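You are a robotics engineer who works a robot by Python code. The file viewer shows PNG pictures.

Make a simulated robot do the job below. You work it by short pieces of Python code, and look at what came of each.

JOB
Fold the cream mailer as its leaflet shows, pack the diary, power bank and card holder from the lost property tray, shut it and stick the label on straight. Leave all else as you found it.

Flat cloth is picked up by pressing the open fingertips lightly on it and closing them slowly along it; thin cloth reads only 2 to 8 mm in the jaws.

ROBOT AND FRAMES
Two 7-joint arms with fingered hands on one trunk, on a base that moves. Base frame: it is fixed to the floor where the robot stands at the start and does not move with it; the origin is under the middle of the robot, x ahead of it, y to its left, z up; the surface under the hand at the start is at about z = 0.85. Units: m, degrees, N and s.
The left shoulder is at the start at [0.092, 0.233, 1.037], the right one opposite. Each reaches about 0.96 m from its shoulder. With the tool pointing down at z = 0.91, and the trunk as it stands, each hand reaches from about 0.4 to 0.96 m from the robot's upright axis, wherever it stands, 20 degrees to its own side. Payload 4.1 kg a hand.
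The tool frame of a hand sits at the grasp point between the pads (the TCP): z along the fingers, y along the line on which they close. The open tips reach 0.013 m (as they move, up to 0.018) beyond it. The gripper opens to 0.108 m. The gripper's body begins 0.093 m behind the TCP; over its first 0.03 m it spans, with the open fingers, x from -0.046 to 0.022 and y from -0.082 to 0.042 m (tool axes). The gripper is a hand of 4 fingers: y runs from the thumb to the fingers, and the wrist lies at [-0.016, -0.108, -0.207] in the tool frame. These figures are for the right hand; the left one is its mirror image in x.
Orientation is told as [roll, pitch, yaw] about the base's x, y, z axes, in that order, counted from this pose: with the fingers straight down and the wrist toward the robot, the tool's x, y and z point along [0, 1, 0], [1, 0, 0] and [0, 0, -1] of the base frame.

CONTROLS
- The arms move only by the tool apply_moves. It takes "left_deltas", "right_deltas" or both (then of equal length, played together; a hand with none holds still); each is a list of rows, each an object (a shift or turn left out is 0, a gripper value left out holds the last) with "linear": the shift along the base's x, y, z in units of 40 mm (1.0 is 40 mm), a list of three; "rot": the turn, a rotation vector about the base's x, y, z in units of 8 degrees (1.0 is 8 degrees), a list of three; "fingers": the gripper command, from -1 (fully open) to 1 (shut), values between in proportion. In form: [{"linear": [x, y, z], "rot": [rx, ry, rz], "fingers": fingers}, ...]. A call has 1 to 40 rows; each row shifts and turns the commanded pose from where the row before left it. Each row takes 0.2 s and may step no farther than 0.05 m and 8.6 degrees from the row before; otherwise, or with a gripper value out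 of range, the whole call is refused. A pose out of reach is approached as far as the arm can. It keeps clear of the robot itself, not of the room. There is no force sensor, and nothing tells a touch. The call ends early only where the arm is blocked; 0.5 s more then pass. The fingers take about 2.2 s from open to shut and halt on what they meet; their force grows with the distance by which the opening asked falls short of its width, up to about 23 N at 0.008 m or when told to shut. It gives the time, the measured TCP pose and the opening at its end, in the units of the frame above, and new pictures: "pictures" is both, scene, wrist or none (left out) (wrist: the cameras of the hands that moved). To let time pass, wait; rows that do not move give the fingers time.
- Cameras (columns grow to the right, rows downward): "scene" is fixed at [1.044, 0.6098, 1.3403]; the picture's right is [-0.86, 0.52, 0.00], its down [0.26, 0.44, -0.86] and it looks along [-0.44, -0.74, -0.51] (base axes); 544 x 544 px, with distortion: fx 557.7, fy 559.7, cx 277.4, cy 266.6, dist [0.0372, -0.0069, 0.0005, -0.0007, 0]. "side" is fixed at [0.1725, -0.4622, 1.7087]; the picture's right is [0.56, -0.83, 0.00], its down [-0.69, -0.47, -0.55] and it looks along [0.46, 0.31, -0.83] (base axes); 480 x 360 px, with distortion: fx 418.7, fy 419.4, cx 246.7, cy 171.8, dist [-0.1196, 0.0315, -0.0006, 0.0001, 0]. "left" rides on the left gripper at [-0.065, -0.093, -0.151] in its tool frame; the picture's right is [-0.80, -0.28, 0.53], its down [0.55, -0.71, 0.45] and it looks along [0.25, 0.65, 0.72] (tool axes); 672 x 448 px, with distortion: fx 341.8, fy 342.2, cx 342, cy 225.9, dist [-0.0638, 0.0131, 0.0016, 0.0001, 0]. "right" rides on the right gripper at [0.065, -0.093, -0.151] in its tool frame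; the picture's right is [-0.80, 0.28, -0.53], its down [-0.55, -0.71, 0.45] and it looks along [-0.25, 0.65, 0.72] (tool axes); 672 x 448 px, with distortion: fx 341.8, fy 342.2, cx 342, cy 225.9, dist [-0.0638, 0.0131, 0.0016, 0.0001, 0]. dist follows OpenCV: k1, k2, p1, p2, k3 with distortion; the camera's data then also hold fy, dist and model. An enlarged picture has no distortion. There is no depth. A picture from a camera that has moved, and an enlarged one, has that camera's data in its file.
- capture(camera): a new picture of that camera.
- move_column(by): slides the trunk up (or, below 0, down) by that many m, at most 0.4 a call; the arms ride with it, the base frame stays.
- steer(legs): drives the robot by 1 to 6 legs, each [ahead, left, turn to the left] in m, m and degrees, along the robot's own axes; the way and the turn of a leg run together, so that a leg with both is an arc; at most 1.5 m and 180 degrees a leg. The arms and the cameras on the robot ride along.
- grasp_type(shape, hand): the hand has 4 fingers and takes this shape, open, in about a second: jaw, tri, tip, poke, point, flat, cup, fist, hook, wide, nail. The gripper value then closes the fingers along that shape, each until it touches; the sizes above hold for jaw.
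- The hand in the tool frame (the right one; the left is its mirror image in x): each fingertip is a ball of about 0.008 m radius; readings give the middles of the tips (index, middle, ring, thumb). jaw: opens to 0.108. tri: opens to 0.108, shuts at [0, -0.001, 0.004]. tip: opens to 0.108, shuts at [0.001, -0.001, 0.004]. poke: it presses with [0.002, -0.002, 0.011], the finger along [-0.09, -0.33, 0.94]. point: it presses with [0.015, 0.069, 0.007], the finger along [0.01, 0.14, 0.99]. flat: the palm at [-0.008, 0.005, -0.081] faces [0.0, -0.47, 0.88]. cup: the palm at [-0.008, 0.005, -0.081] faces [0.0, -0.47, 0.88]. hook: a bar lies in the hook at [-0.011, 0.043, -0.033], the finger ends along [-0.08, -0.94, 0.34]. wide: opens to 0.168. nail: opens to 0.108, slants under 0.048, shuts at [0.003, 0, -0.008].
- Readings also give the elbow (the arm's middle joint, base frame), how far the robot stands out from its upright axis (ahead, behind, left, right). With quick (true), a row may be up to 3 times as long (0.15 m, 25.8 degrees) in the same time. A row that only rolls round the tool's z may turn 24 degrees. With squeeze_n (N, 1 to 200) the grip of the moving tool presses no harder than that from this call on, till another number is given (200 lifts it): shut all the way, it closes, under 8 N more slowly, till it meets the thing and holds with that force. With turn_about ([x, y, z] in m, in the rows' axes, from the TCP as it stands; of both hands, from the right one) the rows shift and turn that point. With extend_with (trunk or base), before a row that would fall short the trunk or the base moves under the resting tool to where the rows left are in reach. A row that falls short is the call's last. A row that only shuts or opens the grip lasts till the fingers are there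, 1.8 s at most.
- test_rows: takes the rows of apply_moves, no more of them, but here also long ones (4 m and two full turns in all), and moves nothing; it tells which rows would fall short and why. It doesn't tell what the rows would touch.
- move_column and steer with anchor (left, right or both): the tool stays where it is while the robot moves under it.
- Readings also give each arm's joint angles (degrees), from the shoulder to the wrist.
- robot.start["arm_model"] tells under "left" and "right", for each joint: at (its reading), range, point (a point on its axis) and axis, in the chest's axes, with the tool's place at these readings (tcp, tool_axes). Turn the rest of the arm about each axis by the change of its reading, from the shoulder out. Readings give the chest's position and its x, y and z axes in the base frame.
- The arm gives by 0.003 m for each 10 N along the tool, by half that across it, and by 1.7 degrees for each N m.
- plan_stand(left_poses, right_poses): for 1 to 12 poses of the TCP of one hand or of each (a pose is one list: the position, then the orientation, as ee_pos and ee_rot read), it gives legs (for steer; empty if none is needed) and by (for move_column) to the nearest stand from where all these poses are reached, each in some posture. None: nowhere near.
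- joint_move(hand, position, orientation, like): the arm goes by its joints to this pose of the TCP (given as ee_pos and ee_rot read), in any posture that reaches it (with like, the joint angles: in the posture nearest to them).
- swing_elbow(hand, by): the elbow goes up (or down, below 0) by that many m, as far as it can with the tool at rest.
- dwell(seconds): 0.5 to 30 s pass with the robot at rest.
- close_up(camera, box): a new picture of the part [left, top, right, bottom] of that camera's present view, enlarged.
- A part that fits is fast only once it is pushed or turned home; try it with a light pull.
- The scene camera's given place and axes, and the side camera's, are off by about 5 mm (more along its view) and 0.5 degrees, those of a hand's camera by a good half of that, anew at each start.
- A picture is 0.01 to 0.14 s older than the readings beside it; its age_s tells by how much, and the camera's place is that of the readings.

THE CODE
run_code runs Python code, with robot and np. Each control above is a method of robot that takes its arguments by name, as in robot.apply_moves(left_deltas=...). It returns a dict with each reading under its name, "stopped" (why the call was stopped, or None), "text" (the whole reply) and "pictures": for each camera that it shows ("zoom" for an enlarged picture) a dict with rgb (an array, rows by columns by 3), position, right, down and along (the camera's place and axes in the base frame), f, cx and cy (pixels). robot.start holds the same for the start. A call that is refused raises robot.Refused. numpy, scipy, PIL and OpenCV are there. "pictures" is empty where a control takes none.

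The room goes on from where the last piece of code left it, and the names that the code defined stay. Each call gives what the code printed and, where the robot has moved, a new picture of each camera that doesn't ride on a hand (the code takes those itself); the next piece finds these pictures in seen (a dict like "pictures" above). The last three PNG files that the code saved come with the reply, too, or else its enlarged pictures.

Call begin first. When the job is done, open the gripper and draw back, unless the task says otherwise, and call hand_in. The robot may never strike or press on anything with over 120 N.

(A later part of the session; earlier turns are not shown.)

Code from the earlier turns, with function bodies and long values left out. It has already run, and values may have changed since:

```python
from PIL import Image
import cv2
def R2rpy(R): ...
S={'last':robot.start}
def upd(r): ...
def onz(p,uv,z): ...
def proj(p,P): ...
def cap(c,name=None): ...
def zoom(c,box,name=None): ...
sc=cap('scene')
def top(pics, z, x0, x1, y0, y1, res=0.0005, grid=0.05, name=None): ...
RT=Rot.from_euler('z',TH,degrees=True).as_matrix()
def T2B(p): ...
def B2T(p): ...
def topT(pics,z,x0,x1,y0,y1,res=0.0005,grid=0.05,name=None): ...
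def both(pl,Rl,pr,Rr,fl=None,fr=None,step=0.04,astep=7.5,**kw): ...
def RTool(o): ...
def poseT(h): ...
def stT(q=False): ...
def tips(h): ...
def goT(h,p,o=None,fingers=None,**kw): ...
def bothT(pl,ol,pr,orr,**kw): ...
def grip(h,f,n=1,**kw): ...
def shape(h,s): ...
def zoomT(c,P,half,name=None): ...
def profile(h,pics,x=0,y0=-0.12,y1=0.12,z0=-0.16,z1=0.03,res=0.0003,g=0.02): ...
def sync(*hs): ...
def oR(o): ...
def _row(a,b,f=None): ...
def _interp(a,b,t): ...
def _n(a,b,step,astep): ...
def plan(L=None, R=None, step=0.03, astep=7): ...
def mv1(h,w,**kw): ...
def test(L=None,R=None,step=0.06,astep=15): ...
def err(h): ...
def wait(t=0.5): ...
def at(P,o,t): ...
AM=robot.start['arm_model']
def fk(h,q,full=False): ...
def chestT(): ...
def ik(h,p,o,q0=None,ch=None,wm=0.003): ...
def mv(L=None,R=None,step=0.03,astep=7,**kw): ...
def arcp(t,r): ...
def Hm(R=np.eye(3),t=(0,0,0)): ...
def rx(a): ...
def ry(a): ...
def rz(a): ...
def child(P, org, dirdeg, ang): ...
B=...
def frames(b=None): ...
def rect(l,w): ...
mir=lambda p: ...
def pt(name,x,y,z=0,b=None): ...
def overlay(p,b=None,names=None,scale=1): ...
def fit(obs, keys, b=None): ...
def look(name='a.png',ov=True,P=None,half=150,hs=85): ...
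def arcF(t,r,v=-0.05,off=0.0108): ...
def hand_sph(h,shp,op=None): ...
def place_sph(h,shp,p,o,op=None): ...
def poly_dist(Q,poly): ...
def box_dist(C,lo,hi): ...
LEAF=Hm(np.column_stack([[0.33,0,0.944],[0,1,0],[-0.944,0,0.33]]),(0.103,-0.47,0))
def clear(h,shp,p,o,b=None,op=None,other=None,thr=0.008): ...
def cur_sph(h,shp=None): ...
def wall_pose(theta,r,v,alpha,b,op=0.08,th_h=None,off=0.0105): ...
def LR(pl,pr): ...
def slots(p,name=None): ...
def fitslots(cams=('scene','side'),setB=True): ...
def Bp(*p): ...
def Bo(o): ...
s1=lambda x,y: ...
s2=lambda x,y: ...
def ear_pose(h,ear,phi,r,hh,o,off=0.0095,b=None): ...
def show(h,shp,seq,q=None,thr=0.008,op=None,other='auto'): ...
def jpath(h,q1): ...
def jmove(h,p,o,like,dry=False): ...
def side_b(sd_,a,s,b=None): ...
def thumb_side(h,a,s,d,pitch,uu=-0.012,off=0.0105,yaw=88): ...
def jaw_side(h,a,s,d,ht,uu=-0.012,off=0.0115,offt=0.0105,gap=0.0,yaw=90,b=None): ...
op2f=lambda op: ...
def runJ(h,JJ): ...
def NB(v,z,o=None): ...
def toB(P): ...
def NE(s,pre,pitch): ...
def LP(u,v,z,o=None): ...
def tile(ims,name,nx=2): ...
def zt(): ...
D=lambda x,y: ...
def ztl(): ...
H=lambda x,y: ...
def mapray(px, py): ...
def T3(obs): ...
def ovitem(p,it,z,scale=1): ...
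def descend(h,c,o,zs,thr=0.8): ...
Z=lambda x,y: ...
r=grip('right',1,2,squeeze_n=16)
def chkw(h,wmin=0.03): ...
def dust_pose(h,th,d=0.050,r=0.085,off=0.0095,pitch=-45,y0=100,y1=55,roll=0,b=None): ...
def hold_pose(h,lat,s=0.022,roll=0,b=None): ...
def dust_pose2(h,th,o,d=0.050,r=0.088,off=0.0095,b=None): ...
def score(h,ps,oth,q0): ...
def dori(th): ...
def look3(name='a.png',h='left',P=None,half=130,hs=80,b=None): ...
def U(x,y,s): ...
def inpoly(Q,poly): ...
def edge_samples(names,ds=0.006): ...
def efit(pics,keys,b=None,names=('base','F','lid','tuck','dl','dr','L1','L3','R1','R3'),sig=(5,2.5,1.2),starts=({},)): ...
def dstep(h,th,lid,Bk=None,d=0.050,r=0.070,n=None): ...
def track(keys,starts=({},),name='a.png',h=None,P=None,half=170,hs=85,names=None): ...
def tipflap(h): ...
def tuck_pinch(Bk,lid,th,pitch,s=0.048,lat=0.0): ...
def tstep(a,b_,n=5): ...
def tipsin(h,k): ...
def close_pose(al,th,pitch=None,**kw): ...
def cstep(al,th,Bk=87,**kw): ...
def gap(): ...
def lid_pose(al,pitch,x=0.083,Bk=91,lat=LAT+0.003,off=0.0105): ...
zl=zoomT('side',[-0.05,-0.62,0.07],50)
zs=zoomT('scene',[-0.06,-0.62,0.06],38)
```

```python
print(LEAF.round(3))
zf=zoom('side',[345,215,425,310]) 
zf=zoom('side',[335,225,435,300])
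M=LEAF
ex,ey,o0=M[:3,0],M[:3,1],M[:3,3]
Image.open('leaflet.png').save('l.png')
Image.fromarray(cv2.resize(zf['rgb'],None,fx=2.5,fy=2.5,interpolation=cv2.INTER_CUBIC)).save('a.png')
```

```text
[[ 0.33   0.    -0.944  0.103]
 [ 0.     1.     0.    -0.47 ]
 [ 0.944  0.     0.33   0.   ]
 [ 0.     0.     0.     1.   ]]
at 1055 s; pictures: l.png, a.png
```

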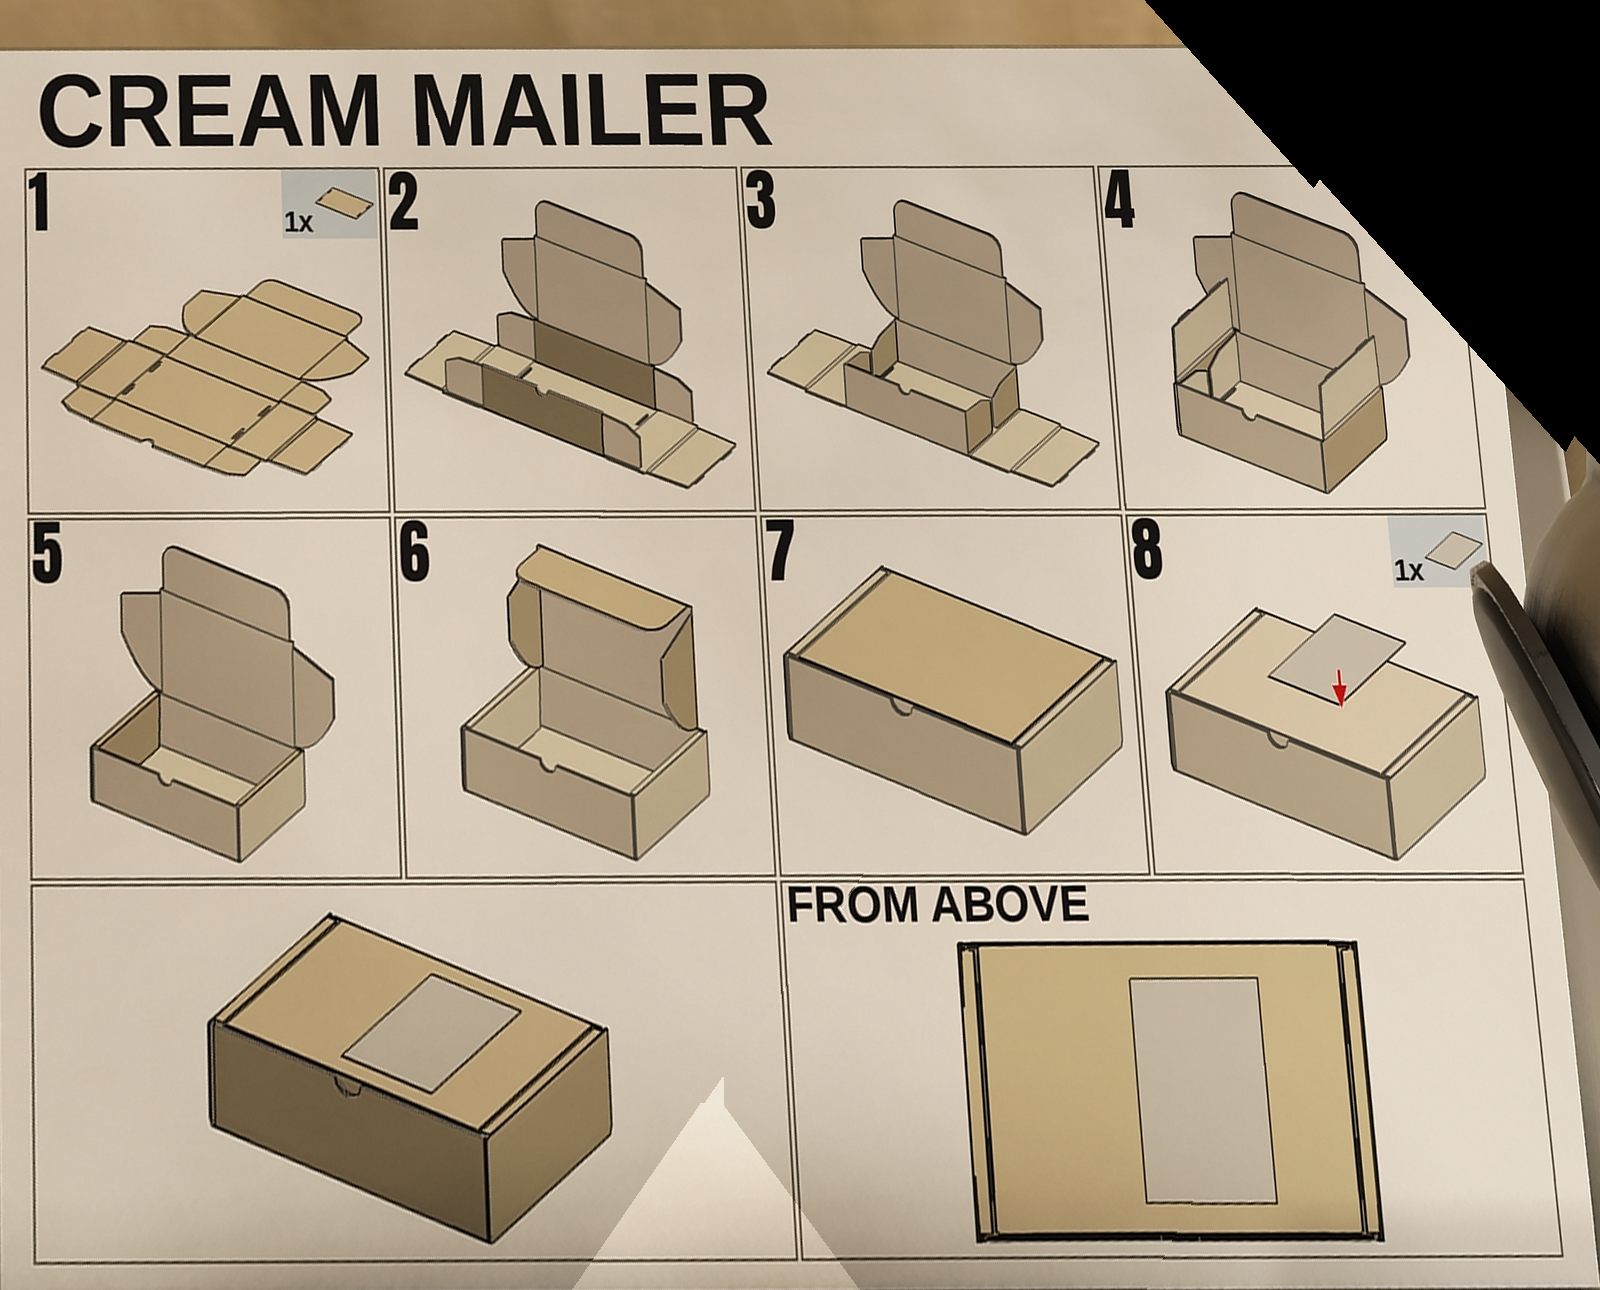

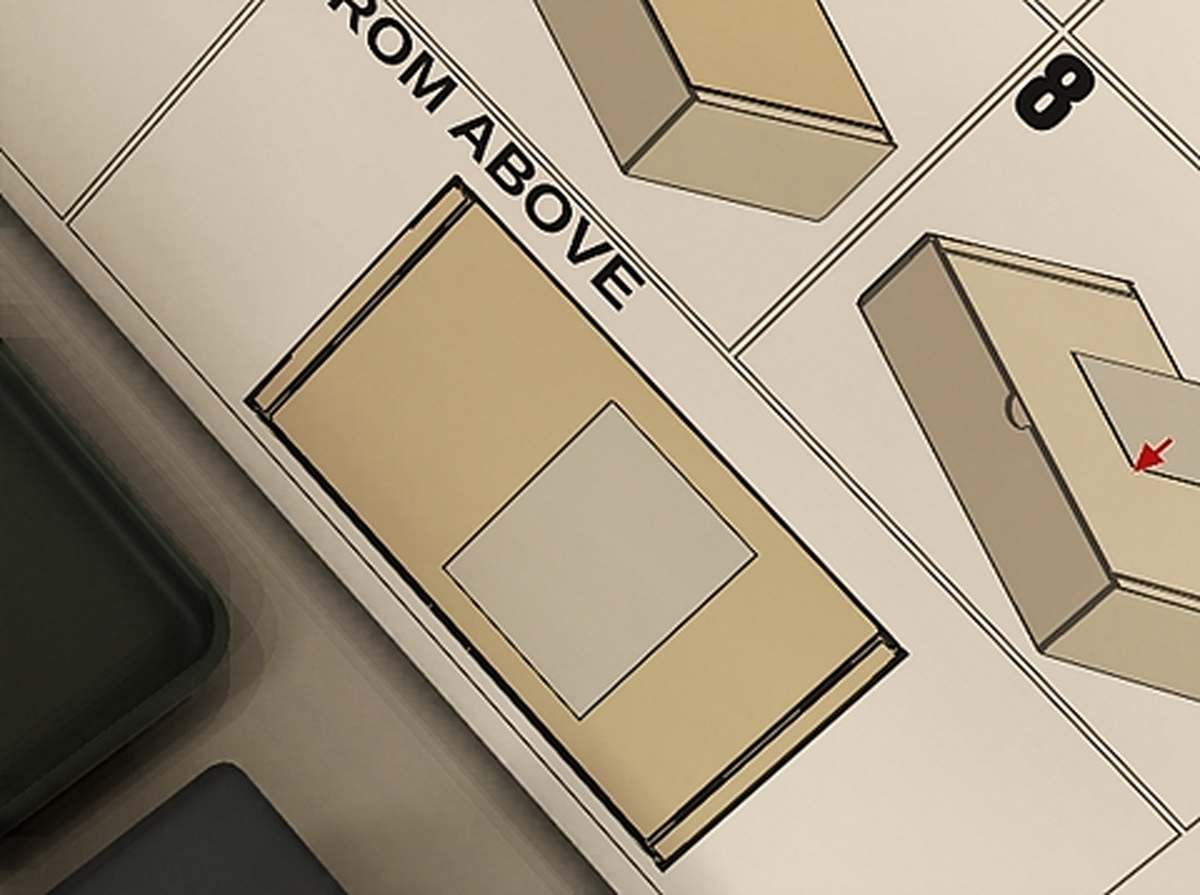

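```python
Hh=cv2.getPerspectiveTransform(np.float32([[457,177],[907,654],[663,870],[246,401]]),np.float32([[0.0773,0.1193],[0.0773,-0.1193],[-0.0773,-0.1193],[-0.0773,0.1193]]))
LC=cv2.perspectiveTransform(np.float32([[[612,401],[756,555],[580,719],[443,568]]]),Hh)[0]; print(LC.round(4),LC.mean(0))
print(AM['right']['range'])
for pit in (-72,-80):
  for nm,p in (('disp',[-0.103,-0.633,0.076]),('pre',[-0.15,-0.633,0.085]),('box',[-0.073,0.066,0.108])):
    best=[]
    for qs in (None,[62,29,-103,93,-45,-99,122],[20,50,-27,83,31,-55,44],[0,40,-20,80,90,-60,0],[10,20,0,90,-60,-60,120]):
        q,e,m=ik('right',np.array(p),oR([0,pit,0]),qs); best.append((round(e,3),-int(m),q.round().tolist()))
    print(pit,nm,sorted(best)[:2], clear('right','jaw',np.array(p),oR([0,pit,0]),op=0.003 if nm=='box' else 0.02,thr=0.02))
```

```text
[[ 0.0579  0.0181]
 [ 0.0579 -0.0583]
 [-0.0581 -0.0584]
 [-0.0588  0.018 ]] [-0.0003 -0.0202]
[[-66.0, 170.0], [-23.0, 147.0], [-147.0, 147.0], [2.0, 144.0], [-164.0, 164.0], [-115.0, 115.0], [-172.0, 172.0]]
-72 disp [(np.float64(0.0), -23, [22.0, 40.0, 84.0, 25.0, 96.0, -81.0, -116.0]), (np.float64(0.001), -22, [20.0, 53.0, -72.0, 24.0, 78.0, 80.0, 28.0])] {}
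-72 pre [(np.float64(0.0), -38, [2.0, 52.0, -23.0, 41.0, 39.0, 68.0, 29.0]), (np.float64(0.0), -37, [14.0, 32.0, 76.0, 47.0, 106.0, -78.0, -103.0])] {}
-72 box [(np.float64(0.0), -44, [18.0, 22.0, -64.0, 84.0, -92.0, -70.0, 118.0]), (np.float64(0.0), -43, [16.0, 20.0, -60.0, 84.0, -95.0, -66.0, 118.0])] {'F:t1': 11, 'lid:t2': 13, 'tuck:t2': 13, 'F:t2': 14, 'lid:t1': 14, 'lid:tT': 15, 'tuck:t1': 15}
-80 disp [(np.float64(0.015), -19, [22.0, 50.0, -80.0, 21.0, 90.0, 86.0, 27.0]), (np.float64(0.015), -19, [24.0, 40.0, 96.0, 21.0, 91.0, -86.0, -120.0])] {}
-80 pre [(np.float64(0.001), -20, [17.0, 51.0, -73.0, 22.0, 83.0, 90.0, 28.0]), (np.float64(0.001), -20, [19.0, 41.0, 94.0, 23.0, 96.0, -91.0, -118.0])] {}
-80 box [(np.float64(0.0), -41, [19.0, 20.0, -63.0, 77.0, -102.0, -73.0, 126.0]), (np.float64(0.0), -41, [19.0, 20.0, -63.0, 77.0, -102.0, -73.0, 126.0])] {'F:t1': 6, 'lid:t1': 9, 'lid:t2': 10, 'tuck:t2': 10, 'tuck:t1': 10, 'F:t2': 12, 'lid:tT': 15}
at 1055 s; pictures: none, as the robot has not moved
```

```python
c0,C0=chestT()
way=[([-0.073,0.066,0.108],-72),([-0.08,0.0,0.14],-72),([-0.10,-0.15,0.14],-72),([-0.11,-0.3,0.14],-73),([-0.12,-0.45,0.14],-75),([-0.12,-0.55,0.13],-77),([-0.14,-0.633,0.11],-78),([-0.15,-0.633,0.078],-80),([-0.103,-0.633,0.076],-80)]
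for dz,du,dv in ((-0.1,0,0),(-0.2,0,0),(-0.15,0,-0.15),(-0.1,0,-0.25),(0,0,-0.3)):
    ch=(c0+[du,dv,dz],C0); q=[18,22,-64,84,-92,-70,118]; print('dz',dz,'dv',dv)
    for p,pit in way:
        q,e,m=ik('right',np.array(p),oR([0,pit,0]),q,ch); print('  ',p,q.round().astype(int).tolist(),round(e,3),int(m))
```

```text
dz -0.1 dv 0
   [-0.073, 0.066, 0.108] [15, 20, -54, 100, -88, -59, 100] 0.0 43
   [-0.08, 0.0, 0.14] [9, 26, -46, 110, -85, -52, 98] 0.0 34
   [-0.1, -0.15, 0.14] [-1, 46, -34, 115, -87, -46, 117] 0.0 29
   [-0.11, -0.3, 0.14] [-4, 72, -36, 107, -89, -57, 149] 0.0 23
   [-0.12, -0.45, 0.14] [-1, 85, -46, 92, -90, -69, 172] 0.012 0
   [-0.12, -0.55, 0.13] [-7, 82, -36, 82, -90, -65, 172] 0.051 0
   [-0.14, -0.633, 0.11] [-11, 79, -31, 74, -90, -63, 172] 0.083 0
   [-0.15, -0.633, 0.078] [-7, 77, -38, 71, -90, -68, 172] 0.088 0
   [-0.103, -0.633, 0.076] [0, 75, -40, 67, -90, -64, 172] 0.089 0
dz -0.2 dv 0
   [-0.073, 0.066, 0.108] [17, 17, -50, 113, -76, -57, 80] 0.0 31
   [-0.08, 0.0, 0.14] [12, 21, -41, 122, -69, -51, 73] 0.0 21
   [-0.1, -0.15, 0.14] [-3, 33, -20, 128, -63, -34, 83] 0.0 15
   [-0.11, -0.3, 0.14] [-14, 40, 9, 118, -90, -10, 130] 0.0 26
   [-0.12, -0.45, 0.14] [-24, 87, -10, 101, -90, -54, 172] 0.009 0
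   [-0.12, -0.55, 0.13] [-24, 84, -7, 91, -90, -53, 172] 0.045 0
   [-0.14, -0.633, 0.11] [-25, 81, -6, 83, -90, -52, 172] 0.077 0
   [-0.15, -0.633, 0.078] [-21, 81, -15, 81, -90, -60, 172] 0.08 0
   [-0.103, -0.633, 0.076] [-11, 80, -21, 77, -90, -56, 172] 0.079 0
dz -0.15 dv -0.15
   [-0.073, 0.066, 0.108] [28, 3, -64, 90, -81, -71, 89] 0.0 26
   [-0.08, 0.0, 0.14] [23, 10, -58, 103, -80, -66, 82] 0.0 32
   [-0.1, -0.15, 0.14] [7, 23, -43, 119, -79, -50, 85] 0.0 25
   [-0.11, -0.3, 0.14] [-8, 32, -19, 122, -84, -29, 104] 0.0 22
   [-0.12, -0.45, 0.14] [-10, 72, -26, 113, -88, -53, 146] 0.0 25
   [-0.12, -0.55, 0.13] [-6, 85, -37, 100, -90, -66, 168] 0.0 3
   [-0.14, -0.633, 0.11] [-9, 86, -38, 92, -90, -71, 172] 0.025 0
   [-0.15, -0.633, 0.078] [-3, 84, -49, 88, -90, -78, 172] 0.027 0
   [-0.103, -0.633, 0.076] [4, 81, -50, 84, -90, -73, 172] 0.028 0
dz -0.1 dv -0.25
   [-0.073, 0.066, 0.108] [36, -9, -72, 66, -80, -80, 101] 0.0 14
   [-0.08, 0.0, 0.14] [29, 0, -67, 83, -83, -74, 93] 0.0 22
   [-0.1, -0.15, 0.14] [14, 16, -56, 104, -87, -61, 91] 0.0 38
   [-0.11, -0.3, 0.14] [3, 33, -43, 115, -88, -51, 104] 0.0 29
   [-0.12, -0.45, 0.14] [-2, 58, -38, 113, -90, -56, 131] 0.0 30
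   [-0.12, -0.55, 0.13] [-1, 72, -43, 104, -92, -65, 152] 0.0 20
   [-0.14, -0.633, 0.11] [-1, 78, -48, 94, -95, -73, 167] 0.0 4
   [-0.15, -0.633, 0.078] [0, 74, -52, 89, -98, -78, 169] 0.0 2
   [-0.103, -0.633, 0.076] [7, 72, -55, 83, -96, -75, 170] 0.0 1
dz 0 dv -0.3
   [-0.073, 0.066, 0.108] [39, -22, -82, 30, -76, -84, 125] 0.0 0
   [-0.08, 0.0, 0.14] [31, -8, -73, 58, -86, -79, 111] 0.0 14
   [-0.1, -0.15, 0.14] [17, 11, -64, 84, -94, -69, 108] 0.0 34
   [-0.11, -0.3, 0.14] [9, 30, -57, 97, -96, -64, 117] 0.0 46
   [-0.12, -0.45, 0.14] [5, 50, -54, 99, -97, -66, 135] 0.0 37
   [-0.12, -0.55, 0.13] [6, 60, -55, 92, -98, -72, 151] 0.0 20
   [-0.14, -0.633, 0.11] [5, 65, -58, 83, -100, -78, 165] 0.0 6
   [-0.15, -0.633, 0.078] [5, 60, -60, 75, -102, -83, 168] 0.0 3
   [-0.103, -0.633, 0.076] [11, 58, -62, 70, -100, -80, 170] 0.0 1
at 1055 s; pictures: none, as the robot has not moved
```

```python
for dz,du,dv in ((0,0,0),(-0.1,0,0),(-0.18,0,0),(-0.1,0,-0.12)):
    ch=(c0+[du,dv,dz],C0); q=[18,22,-64,84,88,70,-62]; print('dz',dz,'dv',dv)
    for p,pit in way:
        q,e,m=ik('right',np.array(p),oR([0,pit,0]),q,ch); print('  ',p,q.round().astype(int).tolist(),round(e,3),int(m))
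```

```text
dz 0 dv 0
   [-0.073, 0.066, 0.108] [6, 15, -50, 107, 87, 53, -87] 0.0 36
   [-0.08, 0.0, 0.14] [1, 22, -42, 118, 93, 46, -90] 0.0 26
   [-0.1, -0.15, 0.14] [-11, 31, -25, 122, 89, 34, -74] 0.0 22
   [-0.11, -0.3, 0.14] [-17, 29, -7, 113, 56, 23, -31] 0.0 31
   [-0.12, -0.45, 0.14] [-15, 36, 1, 91, 29, 35, 8] 0.0 51
   [-0.12, -0.55, 0.13] [-6, 38, 6, 65, 14, 50, 29] 0.0 59
   [-0.14, -0.633, 0.11] [4, 51, -23, 38, 41, 73, 28] 0.0 36
   [-0.15, -0.633, 0.078] [18, 51, -78, 22, 88, 91, 28] 0.004 19
   [-0.103, -0.633, 0.076] [22, 50, -80, 21, 90, 86, 27] 0.015 19
dz -0.1 dv 0
   [-0.073, 0.066, 0.108] [10, 19, -47, 123, 105, 55, -106] 0.0 21
   [-0.08, 0.0, 0.14] [9, 29, -42, 132, 114, 55, -108] 0.0 12
   [-0.1, -0.15, 0.14] [-3, 47, -28, 137, 117, 47, -91] 0.0 7
   [-0.11, -0.3, 0.14] [-14, 62, -16, 129, 105, 44, -61] 0.0 14
   [-0.12, -0.45, 0.14] [-21, 52, 2, 111, 68, 29, -18] 0.0 32
   [-0.12, -0.55, 0.13] [-15, 49, 6, 87, 35, 37, 18] 0.0 51
   [-0.14, -0.633, 0.11] [-5, 46, 14, 60, 9, 52, 42] 0.0 58
   [-0.15, -0.633, 0.078] [-3, 43, 13, 52, 8, 60, 41] 0.0 50
   [-0.103, -0.633, 0.076] [3, 49, -3, 47, 24, 61, 33] 0.0 45
dz -0.18 dv 0
   [-0.073, 0.066, 0.108] [19, 22, -46, 132, 119, 63, -118] 0.0 11
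   [-0.08, 0.0, 0.14] [18, 32, -39, 140, 129, 63, -119] 0.0 3
   [-0.1, -0.15, 0.14] [-1, 46, -14, 144, 140, 45, -109] 0.0 0
   [-0.11, -0.3, 0.14] [-13, 74, -11, 138, 122, 50, -66] 0.0 6
   [-0.12, -0.45, 0.14] [-24, 58, 13, 121, 90, 22, -34] 0.0 23
   [-0.12, -0.55, 0.13] [-15, 47, 17, 95, 23, 25, 30] 0.0 49
   [-0.14, -0.633, 0.11] [-9, 48, 21, 72, 5, 42, 48] 0.0 57
   [-0.15, -0.633, 0.078] [-5, 41, 27, 65, -8, 50, 54] 0.0 61
   [-0.103, -0.633, 0.076] [1, 43, 21, 59, -3, 49, 49] 0.0 57
dz -0.1 dv -0.12
   [-0.073, 0.066, 0.108] [19, 6, -57, 111, 100, 64, -107] 0.0 29
   [-0.08, 0.0, 0.14] [16, 14, -52, 123, 107, 61, -113] 0.0 20
   [-0.1, -0.15, 0.14] [4, 32, -39, 136, 114, 52, -106] 0.0 8
   [-0.11, -0.3, 0.14] [-7, 49, -24, 136, 113, 45, -85] 0.0 7
   [-0.12, -0.45, 0.14] [-19, 55, -8, 127, 95, 36, -52] 0.0 17
   [-0.12, -0.55, 0.13] [-20, 45, 3, 110, 57, 27, -14] 0.0 33
   [-0.14, -0.633, 0.11] [-16, 39, 10, 90, 21, 36, 23] 0.0 50
   [-0.15, -0.633, 0.078] [-12, 30, 17, 81, 2, 44, 35] 0.0 53
   [-0.103, -0.633, 0.076] [-5, 30, 17, 74, -2, 44, 36] 0.0 52
at 1055 s; pictures: none, as the robot has not moved
```

```python
for uv in ((430,222),(375,225),(490,302),(520,215)): print(uv,B2T(onz(sc,np.array(uv,float),0.0)).round(2))
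print('sofa arm top',B2T(onz(sc,np.array([375.,135]),0.62)).round(2))
jmove('right',np.array([-0.13,-0.40,0.24]),[0,-70,0],[-15,36,1,95,35,35,0],dry=True)
```

```text
(430, 222) [-1.15 -1.9  -0.85]
(375, 225) [-0.84 -1.92 -0.85]
(490, 302) [-1.08 -1.13 -0.85]
(520, 215) [-1.68 -1.9  -0.85]
sofa arm top [-0.66 -1.55 -0.23]
ik [-14.  22.  20. 105. -34.  18.  63.] 0.0 39
[[-0.1, -0.15, 0.2], [-0.07, -0.07, 0.23], [-0.05, -0.02, 0.27], [-0.03, -0.01, 0.31], [-0.01, -0.04, 0.34], [-0.01, -0.11, 0.35], [-0.02, -0.2, 0.34], [-0.06, -0.3, 0.3], [-0.13, -0.4, 0.24]]
[]
at 1055 s; pictures: none, as the robot has not moved
```

```python
shape('right','tri'); grip('right',op2f(0.024),1,squeeze_n=8)
mv(L=[([-0.15,0.42,0.30],[0,0,-25])]) if False else None
jmove('right',np.array([-0.16,-0.55,0.22]),[0,-72,0],[-10,38,0,75,25,45,20],dry=True)
```

```text
ik [-13.  34.  26.  83. -15.  36.  56.] 0.0 52
[[-0.1, -0.15, 0.2], [-0.06, -0.09, 0.22], [-0.02, -0.07, 0.26], [0.02, -0.08, 0.29], [0.04, -0.13, 0.32], [0.04, -0.22, 0.32], [0.02, -0.33, 0.3], [-0.05, -0.44, 0.27], [-0.16, -0.55, 0.22]]
[]
at 1059 s; pictures: scene, side
```

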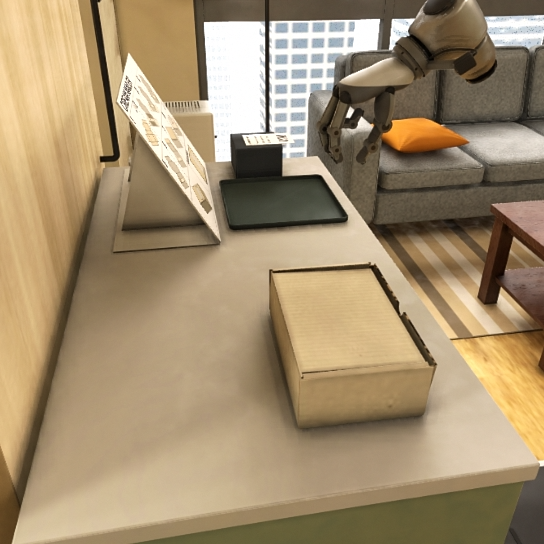

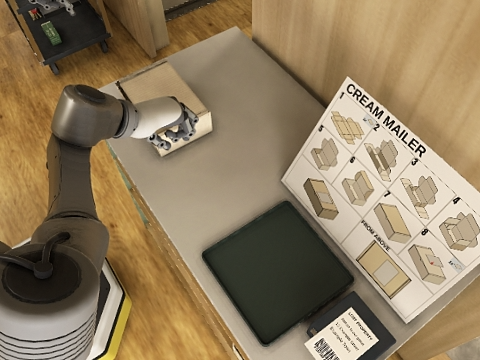

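```python
jmove('right',np.array([-0.16,-0.55,0.22]),[0,-72,0],[-10,38,0,75,25,45,20])
mv(L=[([-0.10,0.42,0.16],[0,0,-25])]); wait()
r=upd(robot.move_column(by=-0.10,anchor='both')); print(r['stopped']); wait(); sync(); stT(1); print(chestT()[0])
test(None,[(p,[0,pit,0]) for p,pit in way[6:]]+[(p,[0,pit,0]) for p,pit in way[::-1]])
```

```text
ik [-13.  34.  26.  83. -15.  36.  56.] 0.0 52
[[-0.1, -0.15, 0.2], [-0.06, -0.09, 0.22], [-0.02, -0.07, 0.26], [0.02, -0.08, 0.29], [0.04, -0.13, 0.32], [0.04, -0.22, 0.32], [0.02, -0.33, 0.3], [-0.05, -0.44, 0.27], [-0.16, -0.55, 0.22]]
[]
Traceback (most recent call last):
  File "code171", line 2, in <module>
    jmove('right',np.array([-0.16,-0.55,0.22]),[0,-72,0],[-10,38,0,75,25,45,20])
    ~~~~~^^^^^^^^^^^^^^^^^^^^^^^^^^^^^^^^^^^^^^^^^^^^^^^^^^^^^^^^^^^^^^^^^^^^^^^
  File "code43", line 9, in jmove
    r=upd(robot.joint_move(hand=h,position=[float(x) for x in T2B(p)],orientation=[float(x) for x in R2rpy(RT@oR(o))],like=[float(x) for x in q]));wait();sync(h);stT(1)
          ~~~~~~~~~~~~~~~~^^^^^^^^^^^^^^^^^^^^^^^^^^^^^^^^^^^^^^^^^^^^^^^^^^^^^^^^^^^^^^^^^^^^^^^^^^^^^^^^^^^^^^^^^^^^^^^^^^^^^^^^^^^^^^^^^^^^^^^
Refused: it found no way there; nothing moved
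at 1059 s; pictures: scene, side
```

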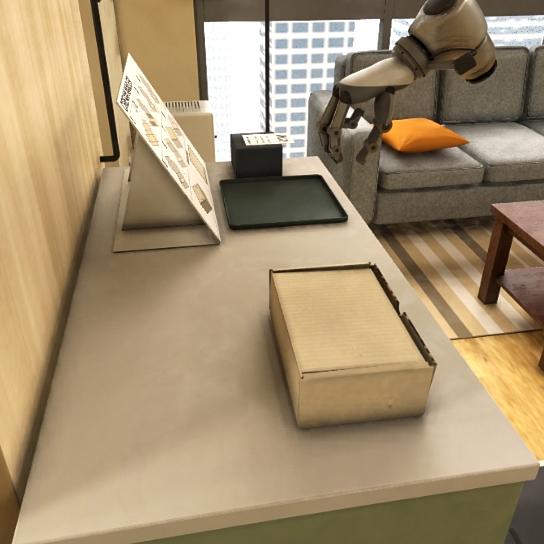

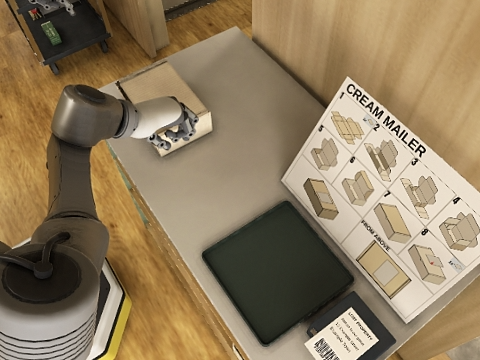

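```python
qa=np.array(S['last']['right_joint angles'],float)
qb,e,m=ik('right',np.array([-0.16,-0.55,0.22]),oR([0,-72,0]),[-10,38,0,75,25,45,20])
def jto(h,q):
    c,C=chestT(); P,Rt=fk(h,np.array(q,float)); p=c+C@P; R=C@Rt
    print('to',p.round(3),R2rpy(R).round() if hasattr(R2rpy(R),'round') else R2rpy(R))
    r=upd(robot.joint_move(hand=h,position=[float(x) for x in T2B(p)],orientation=[float(x) for x in R2rpy(RT@R)],like=[float(x) for x in q]));wait();sync(h);stT(1)
jto('right',(qa+qb)/2)
jto('right',qb)
```

```text
to [ 0.04  -0.131  0.318] [ 26. -48.   7.]
left [-0.1704  0.4191  0.1993] [ -0.1   0.3 -24.8] w 0.1038 point ('q', [21.6, 87.6, -43.3, 141.0, 43.6, -49.0, 49.3], 'el', array([-0.5 ,  0.72,  0.46]))
right [ 0.0399 -0.1313  0.3174] [ 26.3 -47.7   6.4] w 0.0244 tri ('q', [26.0, 60.8, -37.2, 105.9, -25.8, -11.2, 107.1], 'el', array([-0.43, -0.45,  0.32]))
to [-0.159 -0.549  0.22 ] [  0. -72.  -0.]
Traceback (most recent call last):
  File "code172", line 9, in <module>
    jto('right',qb)
    ~~~^^^^^^^^^^^^
  File "code172", line 7, in jto
    r=upd(robot.joint_move(hand=h,position=[float(x) for x in T2B(p)],orientation=[float(x) for x in R2rpy(RT@R)],like=[float(x) for x in q]));wait();sync(h);stT(1)
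          ~~~~~~~~~~~~~~~~^^^^^^^^^^^^^^^^^^^^^^^^^^^^^^^^^^^^^^^^^^^^^^^^^^^^^^^^^^^^^^^^^^^^^^^^^^^^^^^^^^^^^^^^^^^^^^^^^^^^^^^^^^^^^^^^^^^
Refused: it found no way there; nothing moved
at 1061 s; pictures: scene, side
```

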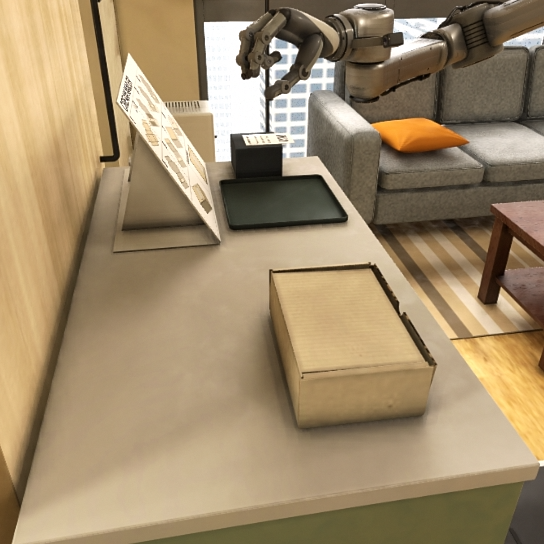

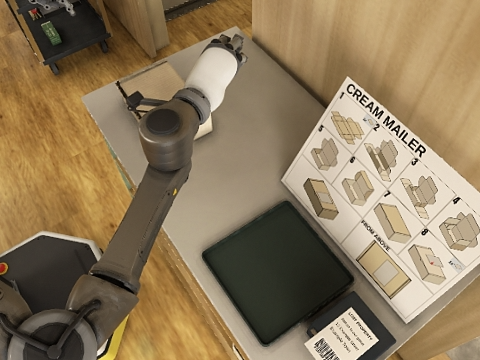

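```python
def P6(p,o): return [float(x) for x in np.r_[T2B(np.array(p,float)),R2rpy(RT@oR(o))]]
print(S['mv']['text'][-900:])
test(None,[([-0.16,-0.55,0.22],[0,-72,0])],step=0.1,astep=20)
test(None,[([-0.16,-0.55,0.22],[0,-72,0]),([-0.15,-0.633,0.08],[0,-76,0]),([-0.10,-0.633,0.076],[0,-76,0])],step=0.1,astep=20)
r=robot.plan_stand(right_poses=[P6([-0.15,-0.633,0.08],[0,-76,0]),P6([-0.10,-0.633,0.076],[0,-76,0]),P6([-0.12,-0.633,0.14],[0,-76,0])]); print(r['text'])
r=robot.plan_stand(right_poses=[P6([-0.15,-0.633,0.08],[0,-76,0]),P6([-0.10,-0.633,0.076],[0,-76,0]),P6([-0.073,0.066,0.108],[0,-72,0])]); print(r['text'])
```

```text
nt
left_fingertips: [[-0.0144, 0.0659, -0.0001], [0.0103, -0.0075, -0.0614], [0.0273, -0.0109, -0.0673], [-0.0114, 0.034, -0.0285]]
left_joint angles: [21.7, 87.7, -43.3, 141.0, 43.8, -49.0, 49.2]
left_elbow: [0.4496, 0.9086, 1.3148]
right_ee_pos: [0.5152, -0.0499, 1.049]
right_ee_rot: [-0.2, -9.8, -20.7]
right_width: 0.0637
right_shape: jaw
right_fingertips: [[0.0086, 0.0396, 0.0035], [-0.0102, 0.0394, 0.0035], [-0.0276, 0.0402, 0.0006], [-0.004, -0.0397, 0.0027]]
right_joint angles: [58.4, 76.6, -87.4, 137.1, 13.5, -66.6, 98.2]
right_elbow: [0.1384, -0.2409, 1.3222]
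right joints allow a turn about the tool's z of: [80.0, -70.0]
trunk travel left (down, up): [-0.838, 0.102]
robot x, y, heading: [0.0857, 0.3861, -21.2]
stands out: [0.627, 0.289, 0.686, 0.644]
chest position: [0.0887, 0.3875, 1.3309]
chest axes: [[0.933, -0.3598, -0.0031], [0.3598, 0.933, -0.0005], [0.0031, -0.0007, 1.0]]
5 rows: every row is in reach
right fingertips at the last pose, as now bent (base frame): [[0.33, -0.398, 1.088], [0.324, -0.415, 1.088], [0.252, -0.407, 1.081], [0.314, -0.403, 1.051]]
8 rows: right hand would fall short: row 8 (row 8: the arm is stretched; short by 0.031 m and 0.0 degrees; the last pose is in reach with the trunk moved by -0.15 m; with extend_with the robot looks for a place from which the rows are in reach)
right fingertips at the last pose, as now bent (base frame): [[0.356, -0.496, 0.945], [0.349, -0.513, 0.945], [0.278, -0.506, 0.933], [0.342, -0.502, 0.906]]
legs: [[0.0, -0.075, 0.0]]
by: -0.2
legs: [[0.0, -0.075, 0.0]]
by: -0.2
at 1061 s; pictures: scene, side
```

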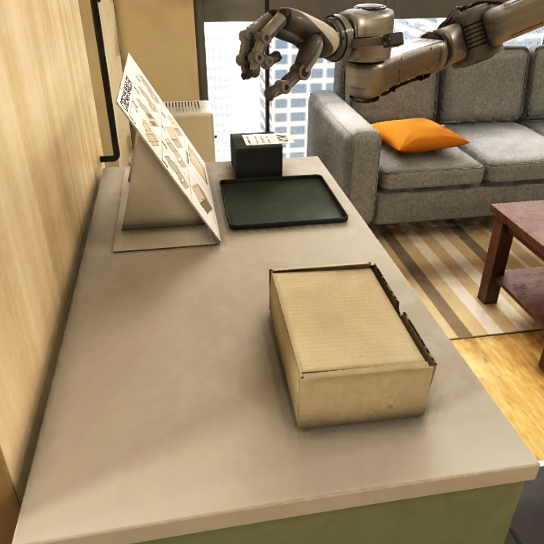

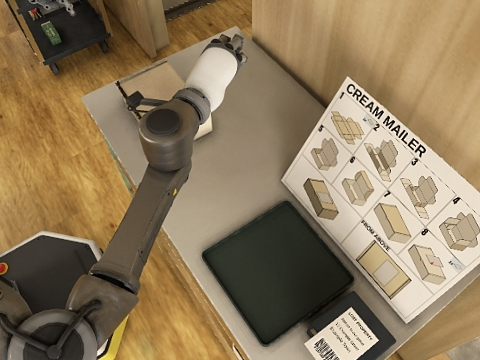

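```python
mv(R=[([-0.10,-0.33,0.27],[10,-62,3]),([-0.16,-0.55,0.22],[0,-72,0])],step=0.03,astep=6); wait(); stT(1)
mv(L=[([-0.08,0.42,0.14],[0,0,-25])]); wait()
r=upd(robot.move_column(by=-0.13,anchor='both')); print(r['stopped']); wait(); sync(); stT(1); print(chestT()[0])
test(None,[(p,[0,pit,0]) for p,pit in way[6:]]+[(p,[0,pit,0]) for p,pit in way[::-1]])
```

```text
left [-0.1703  0.4188  0.1994] [ -0.1   0.3 -24.8] w 0.1038 point ('q', [21.8, 87.5, -43.4, 140.8, 43.9, -49.1, 49.1], 'el', array([-0.5 ,  0.72,  0.46]))
right [-0.1585 -0.5514  0.2204] [  0.3 -72.    0. ] w 0.0244 tri ('q', [-8.8, 28.9, 33.4, 80.2, -30.9, 41.3, 66.2], 'el', array([-0.62, -0.33,  0.16]))
None
left [-0.08    0.4212  0.1402] [ -0.2   0.4 -24.8] w 0.1038 point ('q', [41.5, 82.8, -44.4, 129.5, 63.9, -56.3, 38.3], 'el', array([-0.43,  0.7 ,  0.34]))
right [-0.157  -0.5513  0.2199] [  0.3 -72.    0. ] w 0.0244 tri ('q', [-12.7, 39.3, 34.5, 93.5, -33.1, 28.0, 81.8], 'el', array([-0.65, -0.39,  0.07]))
[-0.6546  0.1076  0.3516]
23 rows: right hand would fall short: row 20, 21, 22, 23 (row 20: the arm would meet the robot's body; short by 0.038 m and 0.0 degrees; another posture of the arm reaches the last pose; with extend_with the robot looks for a place from which the rows are in reach)
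right fingertips at the last pose, as now bent (base frame): [[0.629, 0.149, 0.976], [0.623, 0.132, 0.976], [0.551, 0.14, 0.969], [0.613, 0.144, 0.939]]
at 1071 s; pictures: scene, side
```

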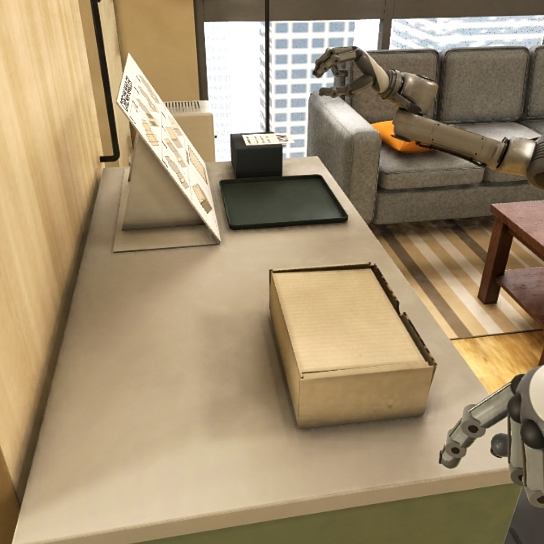

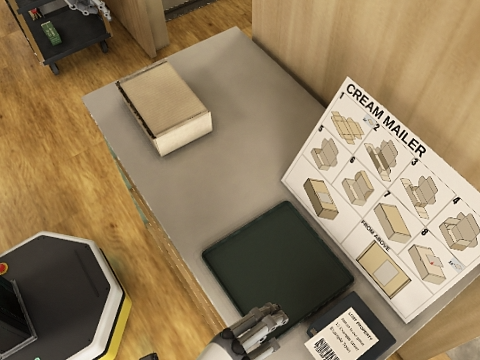

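```python
r=upd(robot.swing_elbow(hand='right',by=0.10)); print(r['stopped']); wait(); stT(1); print(err('right'))
test(None,[(p,[0,pit,0]) for p,pit in way[6:]]+[(p,[0,pit,0]) for p,pit in way[::-1]])
```

```text
None
left [-0.0809  0.4201  0.1396] [ -0.2   0.4 -24.8] w 0.1038 point ('q', [41.5, 82.8, -44.3, 129.5, 64.0, -56.4, 38.3], 'el', array([-0.43,  0.71,  0.34]))
right [-0.1582 -0.5512  0.2189] [  0.3 -72.    0. ] w 0.0244 tri ('q', [-27.9, 56.4, 22.3, 108.0, 45.2, 18.4, 17.0], 'el', array([-0.71, -0.45,  0.17]))
[-1.2  0.1 -1. ]
23 rows: every row is in reach
right fingertips at the last pose, as now bent (base frame): [[0.629, 0.149, 0.976], [0.623, 0.132, 0.976], [0.551, 0.14, 0.969], [0.613, 0.144, 0.939]]
at 1073 s; pictures: scene, side
```

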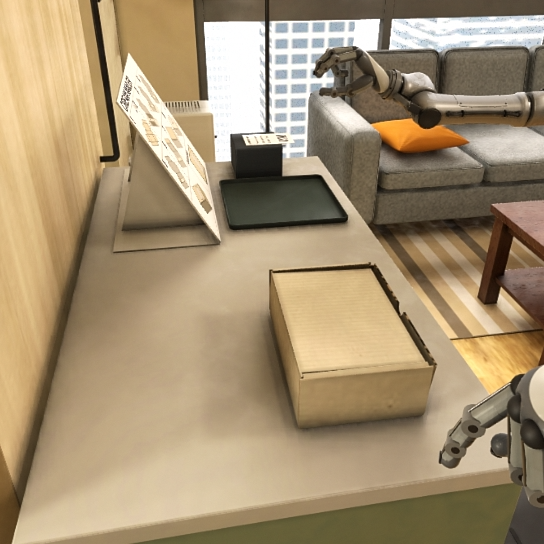

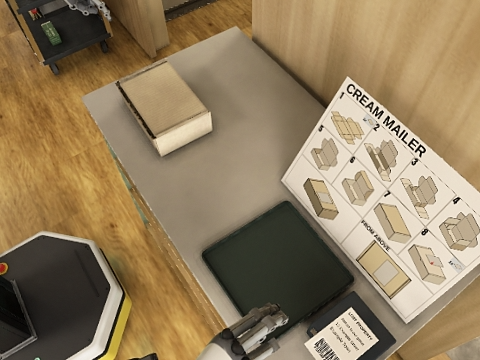

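```python
track(['u','v','yaw','Bk','lid','F'],P=[B['u'],B['v'],0.05],half=120,hs=60,name='b.png')
ol=[0,-80,0]
mv(R=[([-0.165,-0.633,0.13],[0,-77,0])],step=0.025); mv(R=[([-0.15,-0.633,0.078],ol)],step=0.012); wait(); stT(1); print(tips('right'))
LAB=np.array([(0.007,-0.595,0.0745),(-0.107,-0.5945,0.0745),(-0.108,-0.672,0.0745),(0.008,-0.670,0.0745)])
def ovpts(p,Q,scale=1,hs=('right',)):
    im=np.ascontiguousarray(cv2.resize(p['rgb'],None,fx=scale,fy=scale,interpolation=cv2.INTER_CUBIC))
    if Q is not None:
        uv=(proj(p,T2B(Q))+0.5)*scale-0.5;cv2.polylines(im,[uv.round().astype(np.int32)],True,(0,255,255),1,cv2.LINE_AA)
    for h in hs:
        for t in (proj(p,T2B(tips(h)))+0.5)*scale:
            if np.abs(t).max()<5000: cv2.circle(im,(int(t[0]),int(t[1])),2,(0,255,0),-1)
    return im
w=cap('right'); zs=zoomT('scene',[-0.12,-0.62,0.07],38); zl=zoomT('side',[-0.09,-0.62,0.07],45)
tile([ovpts(w,LAB,1.4),ovpts(zs,LAB,1.6),ovpts(zl,LAB,1.8)],'a.png',2)
```

```text
-457.4 {'u': -0.0216, 'v': 0.0866, 'yaw': -1.4, 'Bk': 93.5, 'lid': 87.4, 'F': 83.2}
left [-0.0809  0.42    0.1395] [ -0.2   0.4 -24.8] w 0.1038 point ('q', [41.5, 82.8, -44.3, 129.5, 63.9, -56.3, 38.3], 'el', array([-0.44,  0.71,  0.34]))
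right [-0.1505 -0.6312  0.0757] [ -1.3 -79.9   1.3] w 0.0244 tri ('q', [-11.2, 56.8, -4.1, 67.3, 39.9, 56.9, 24.0], 'el', array([-0.62, -0.45,  0.14]))
[[-0.1437 -0.622   0.0944]
 [-0.1434 -0.6401  0.0942]
 [-0.2114 -0.6583  0.0785]
 [-0.1508 -0.6324  0.0553]]
at 1077 s; pictures: scene, side, b.png, a.png
```

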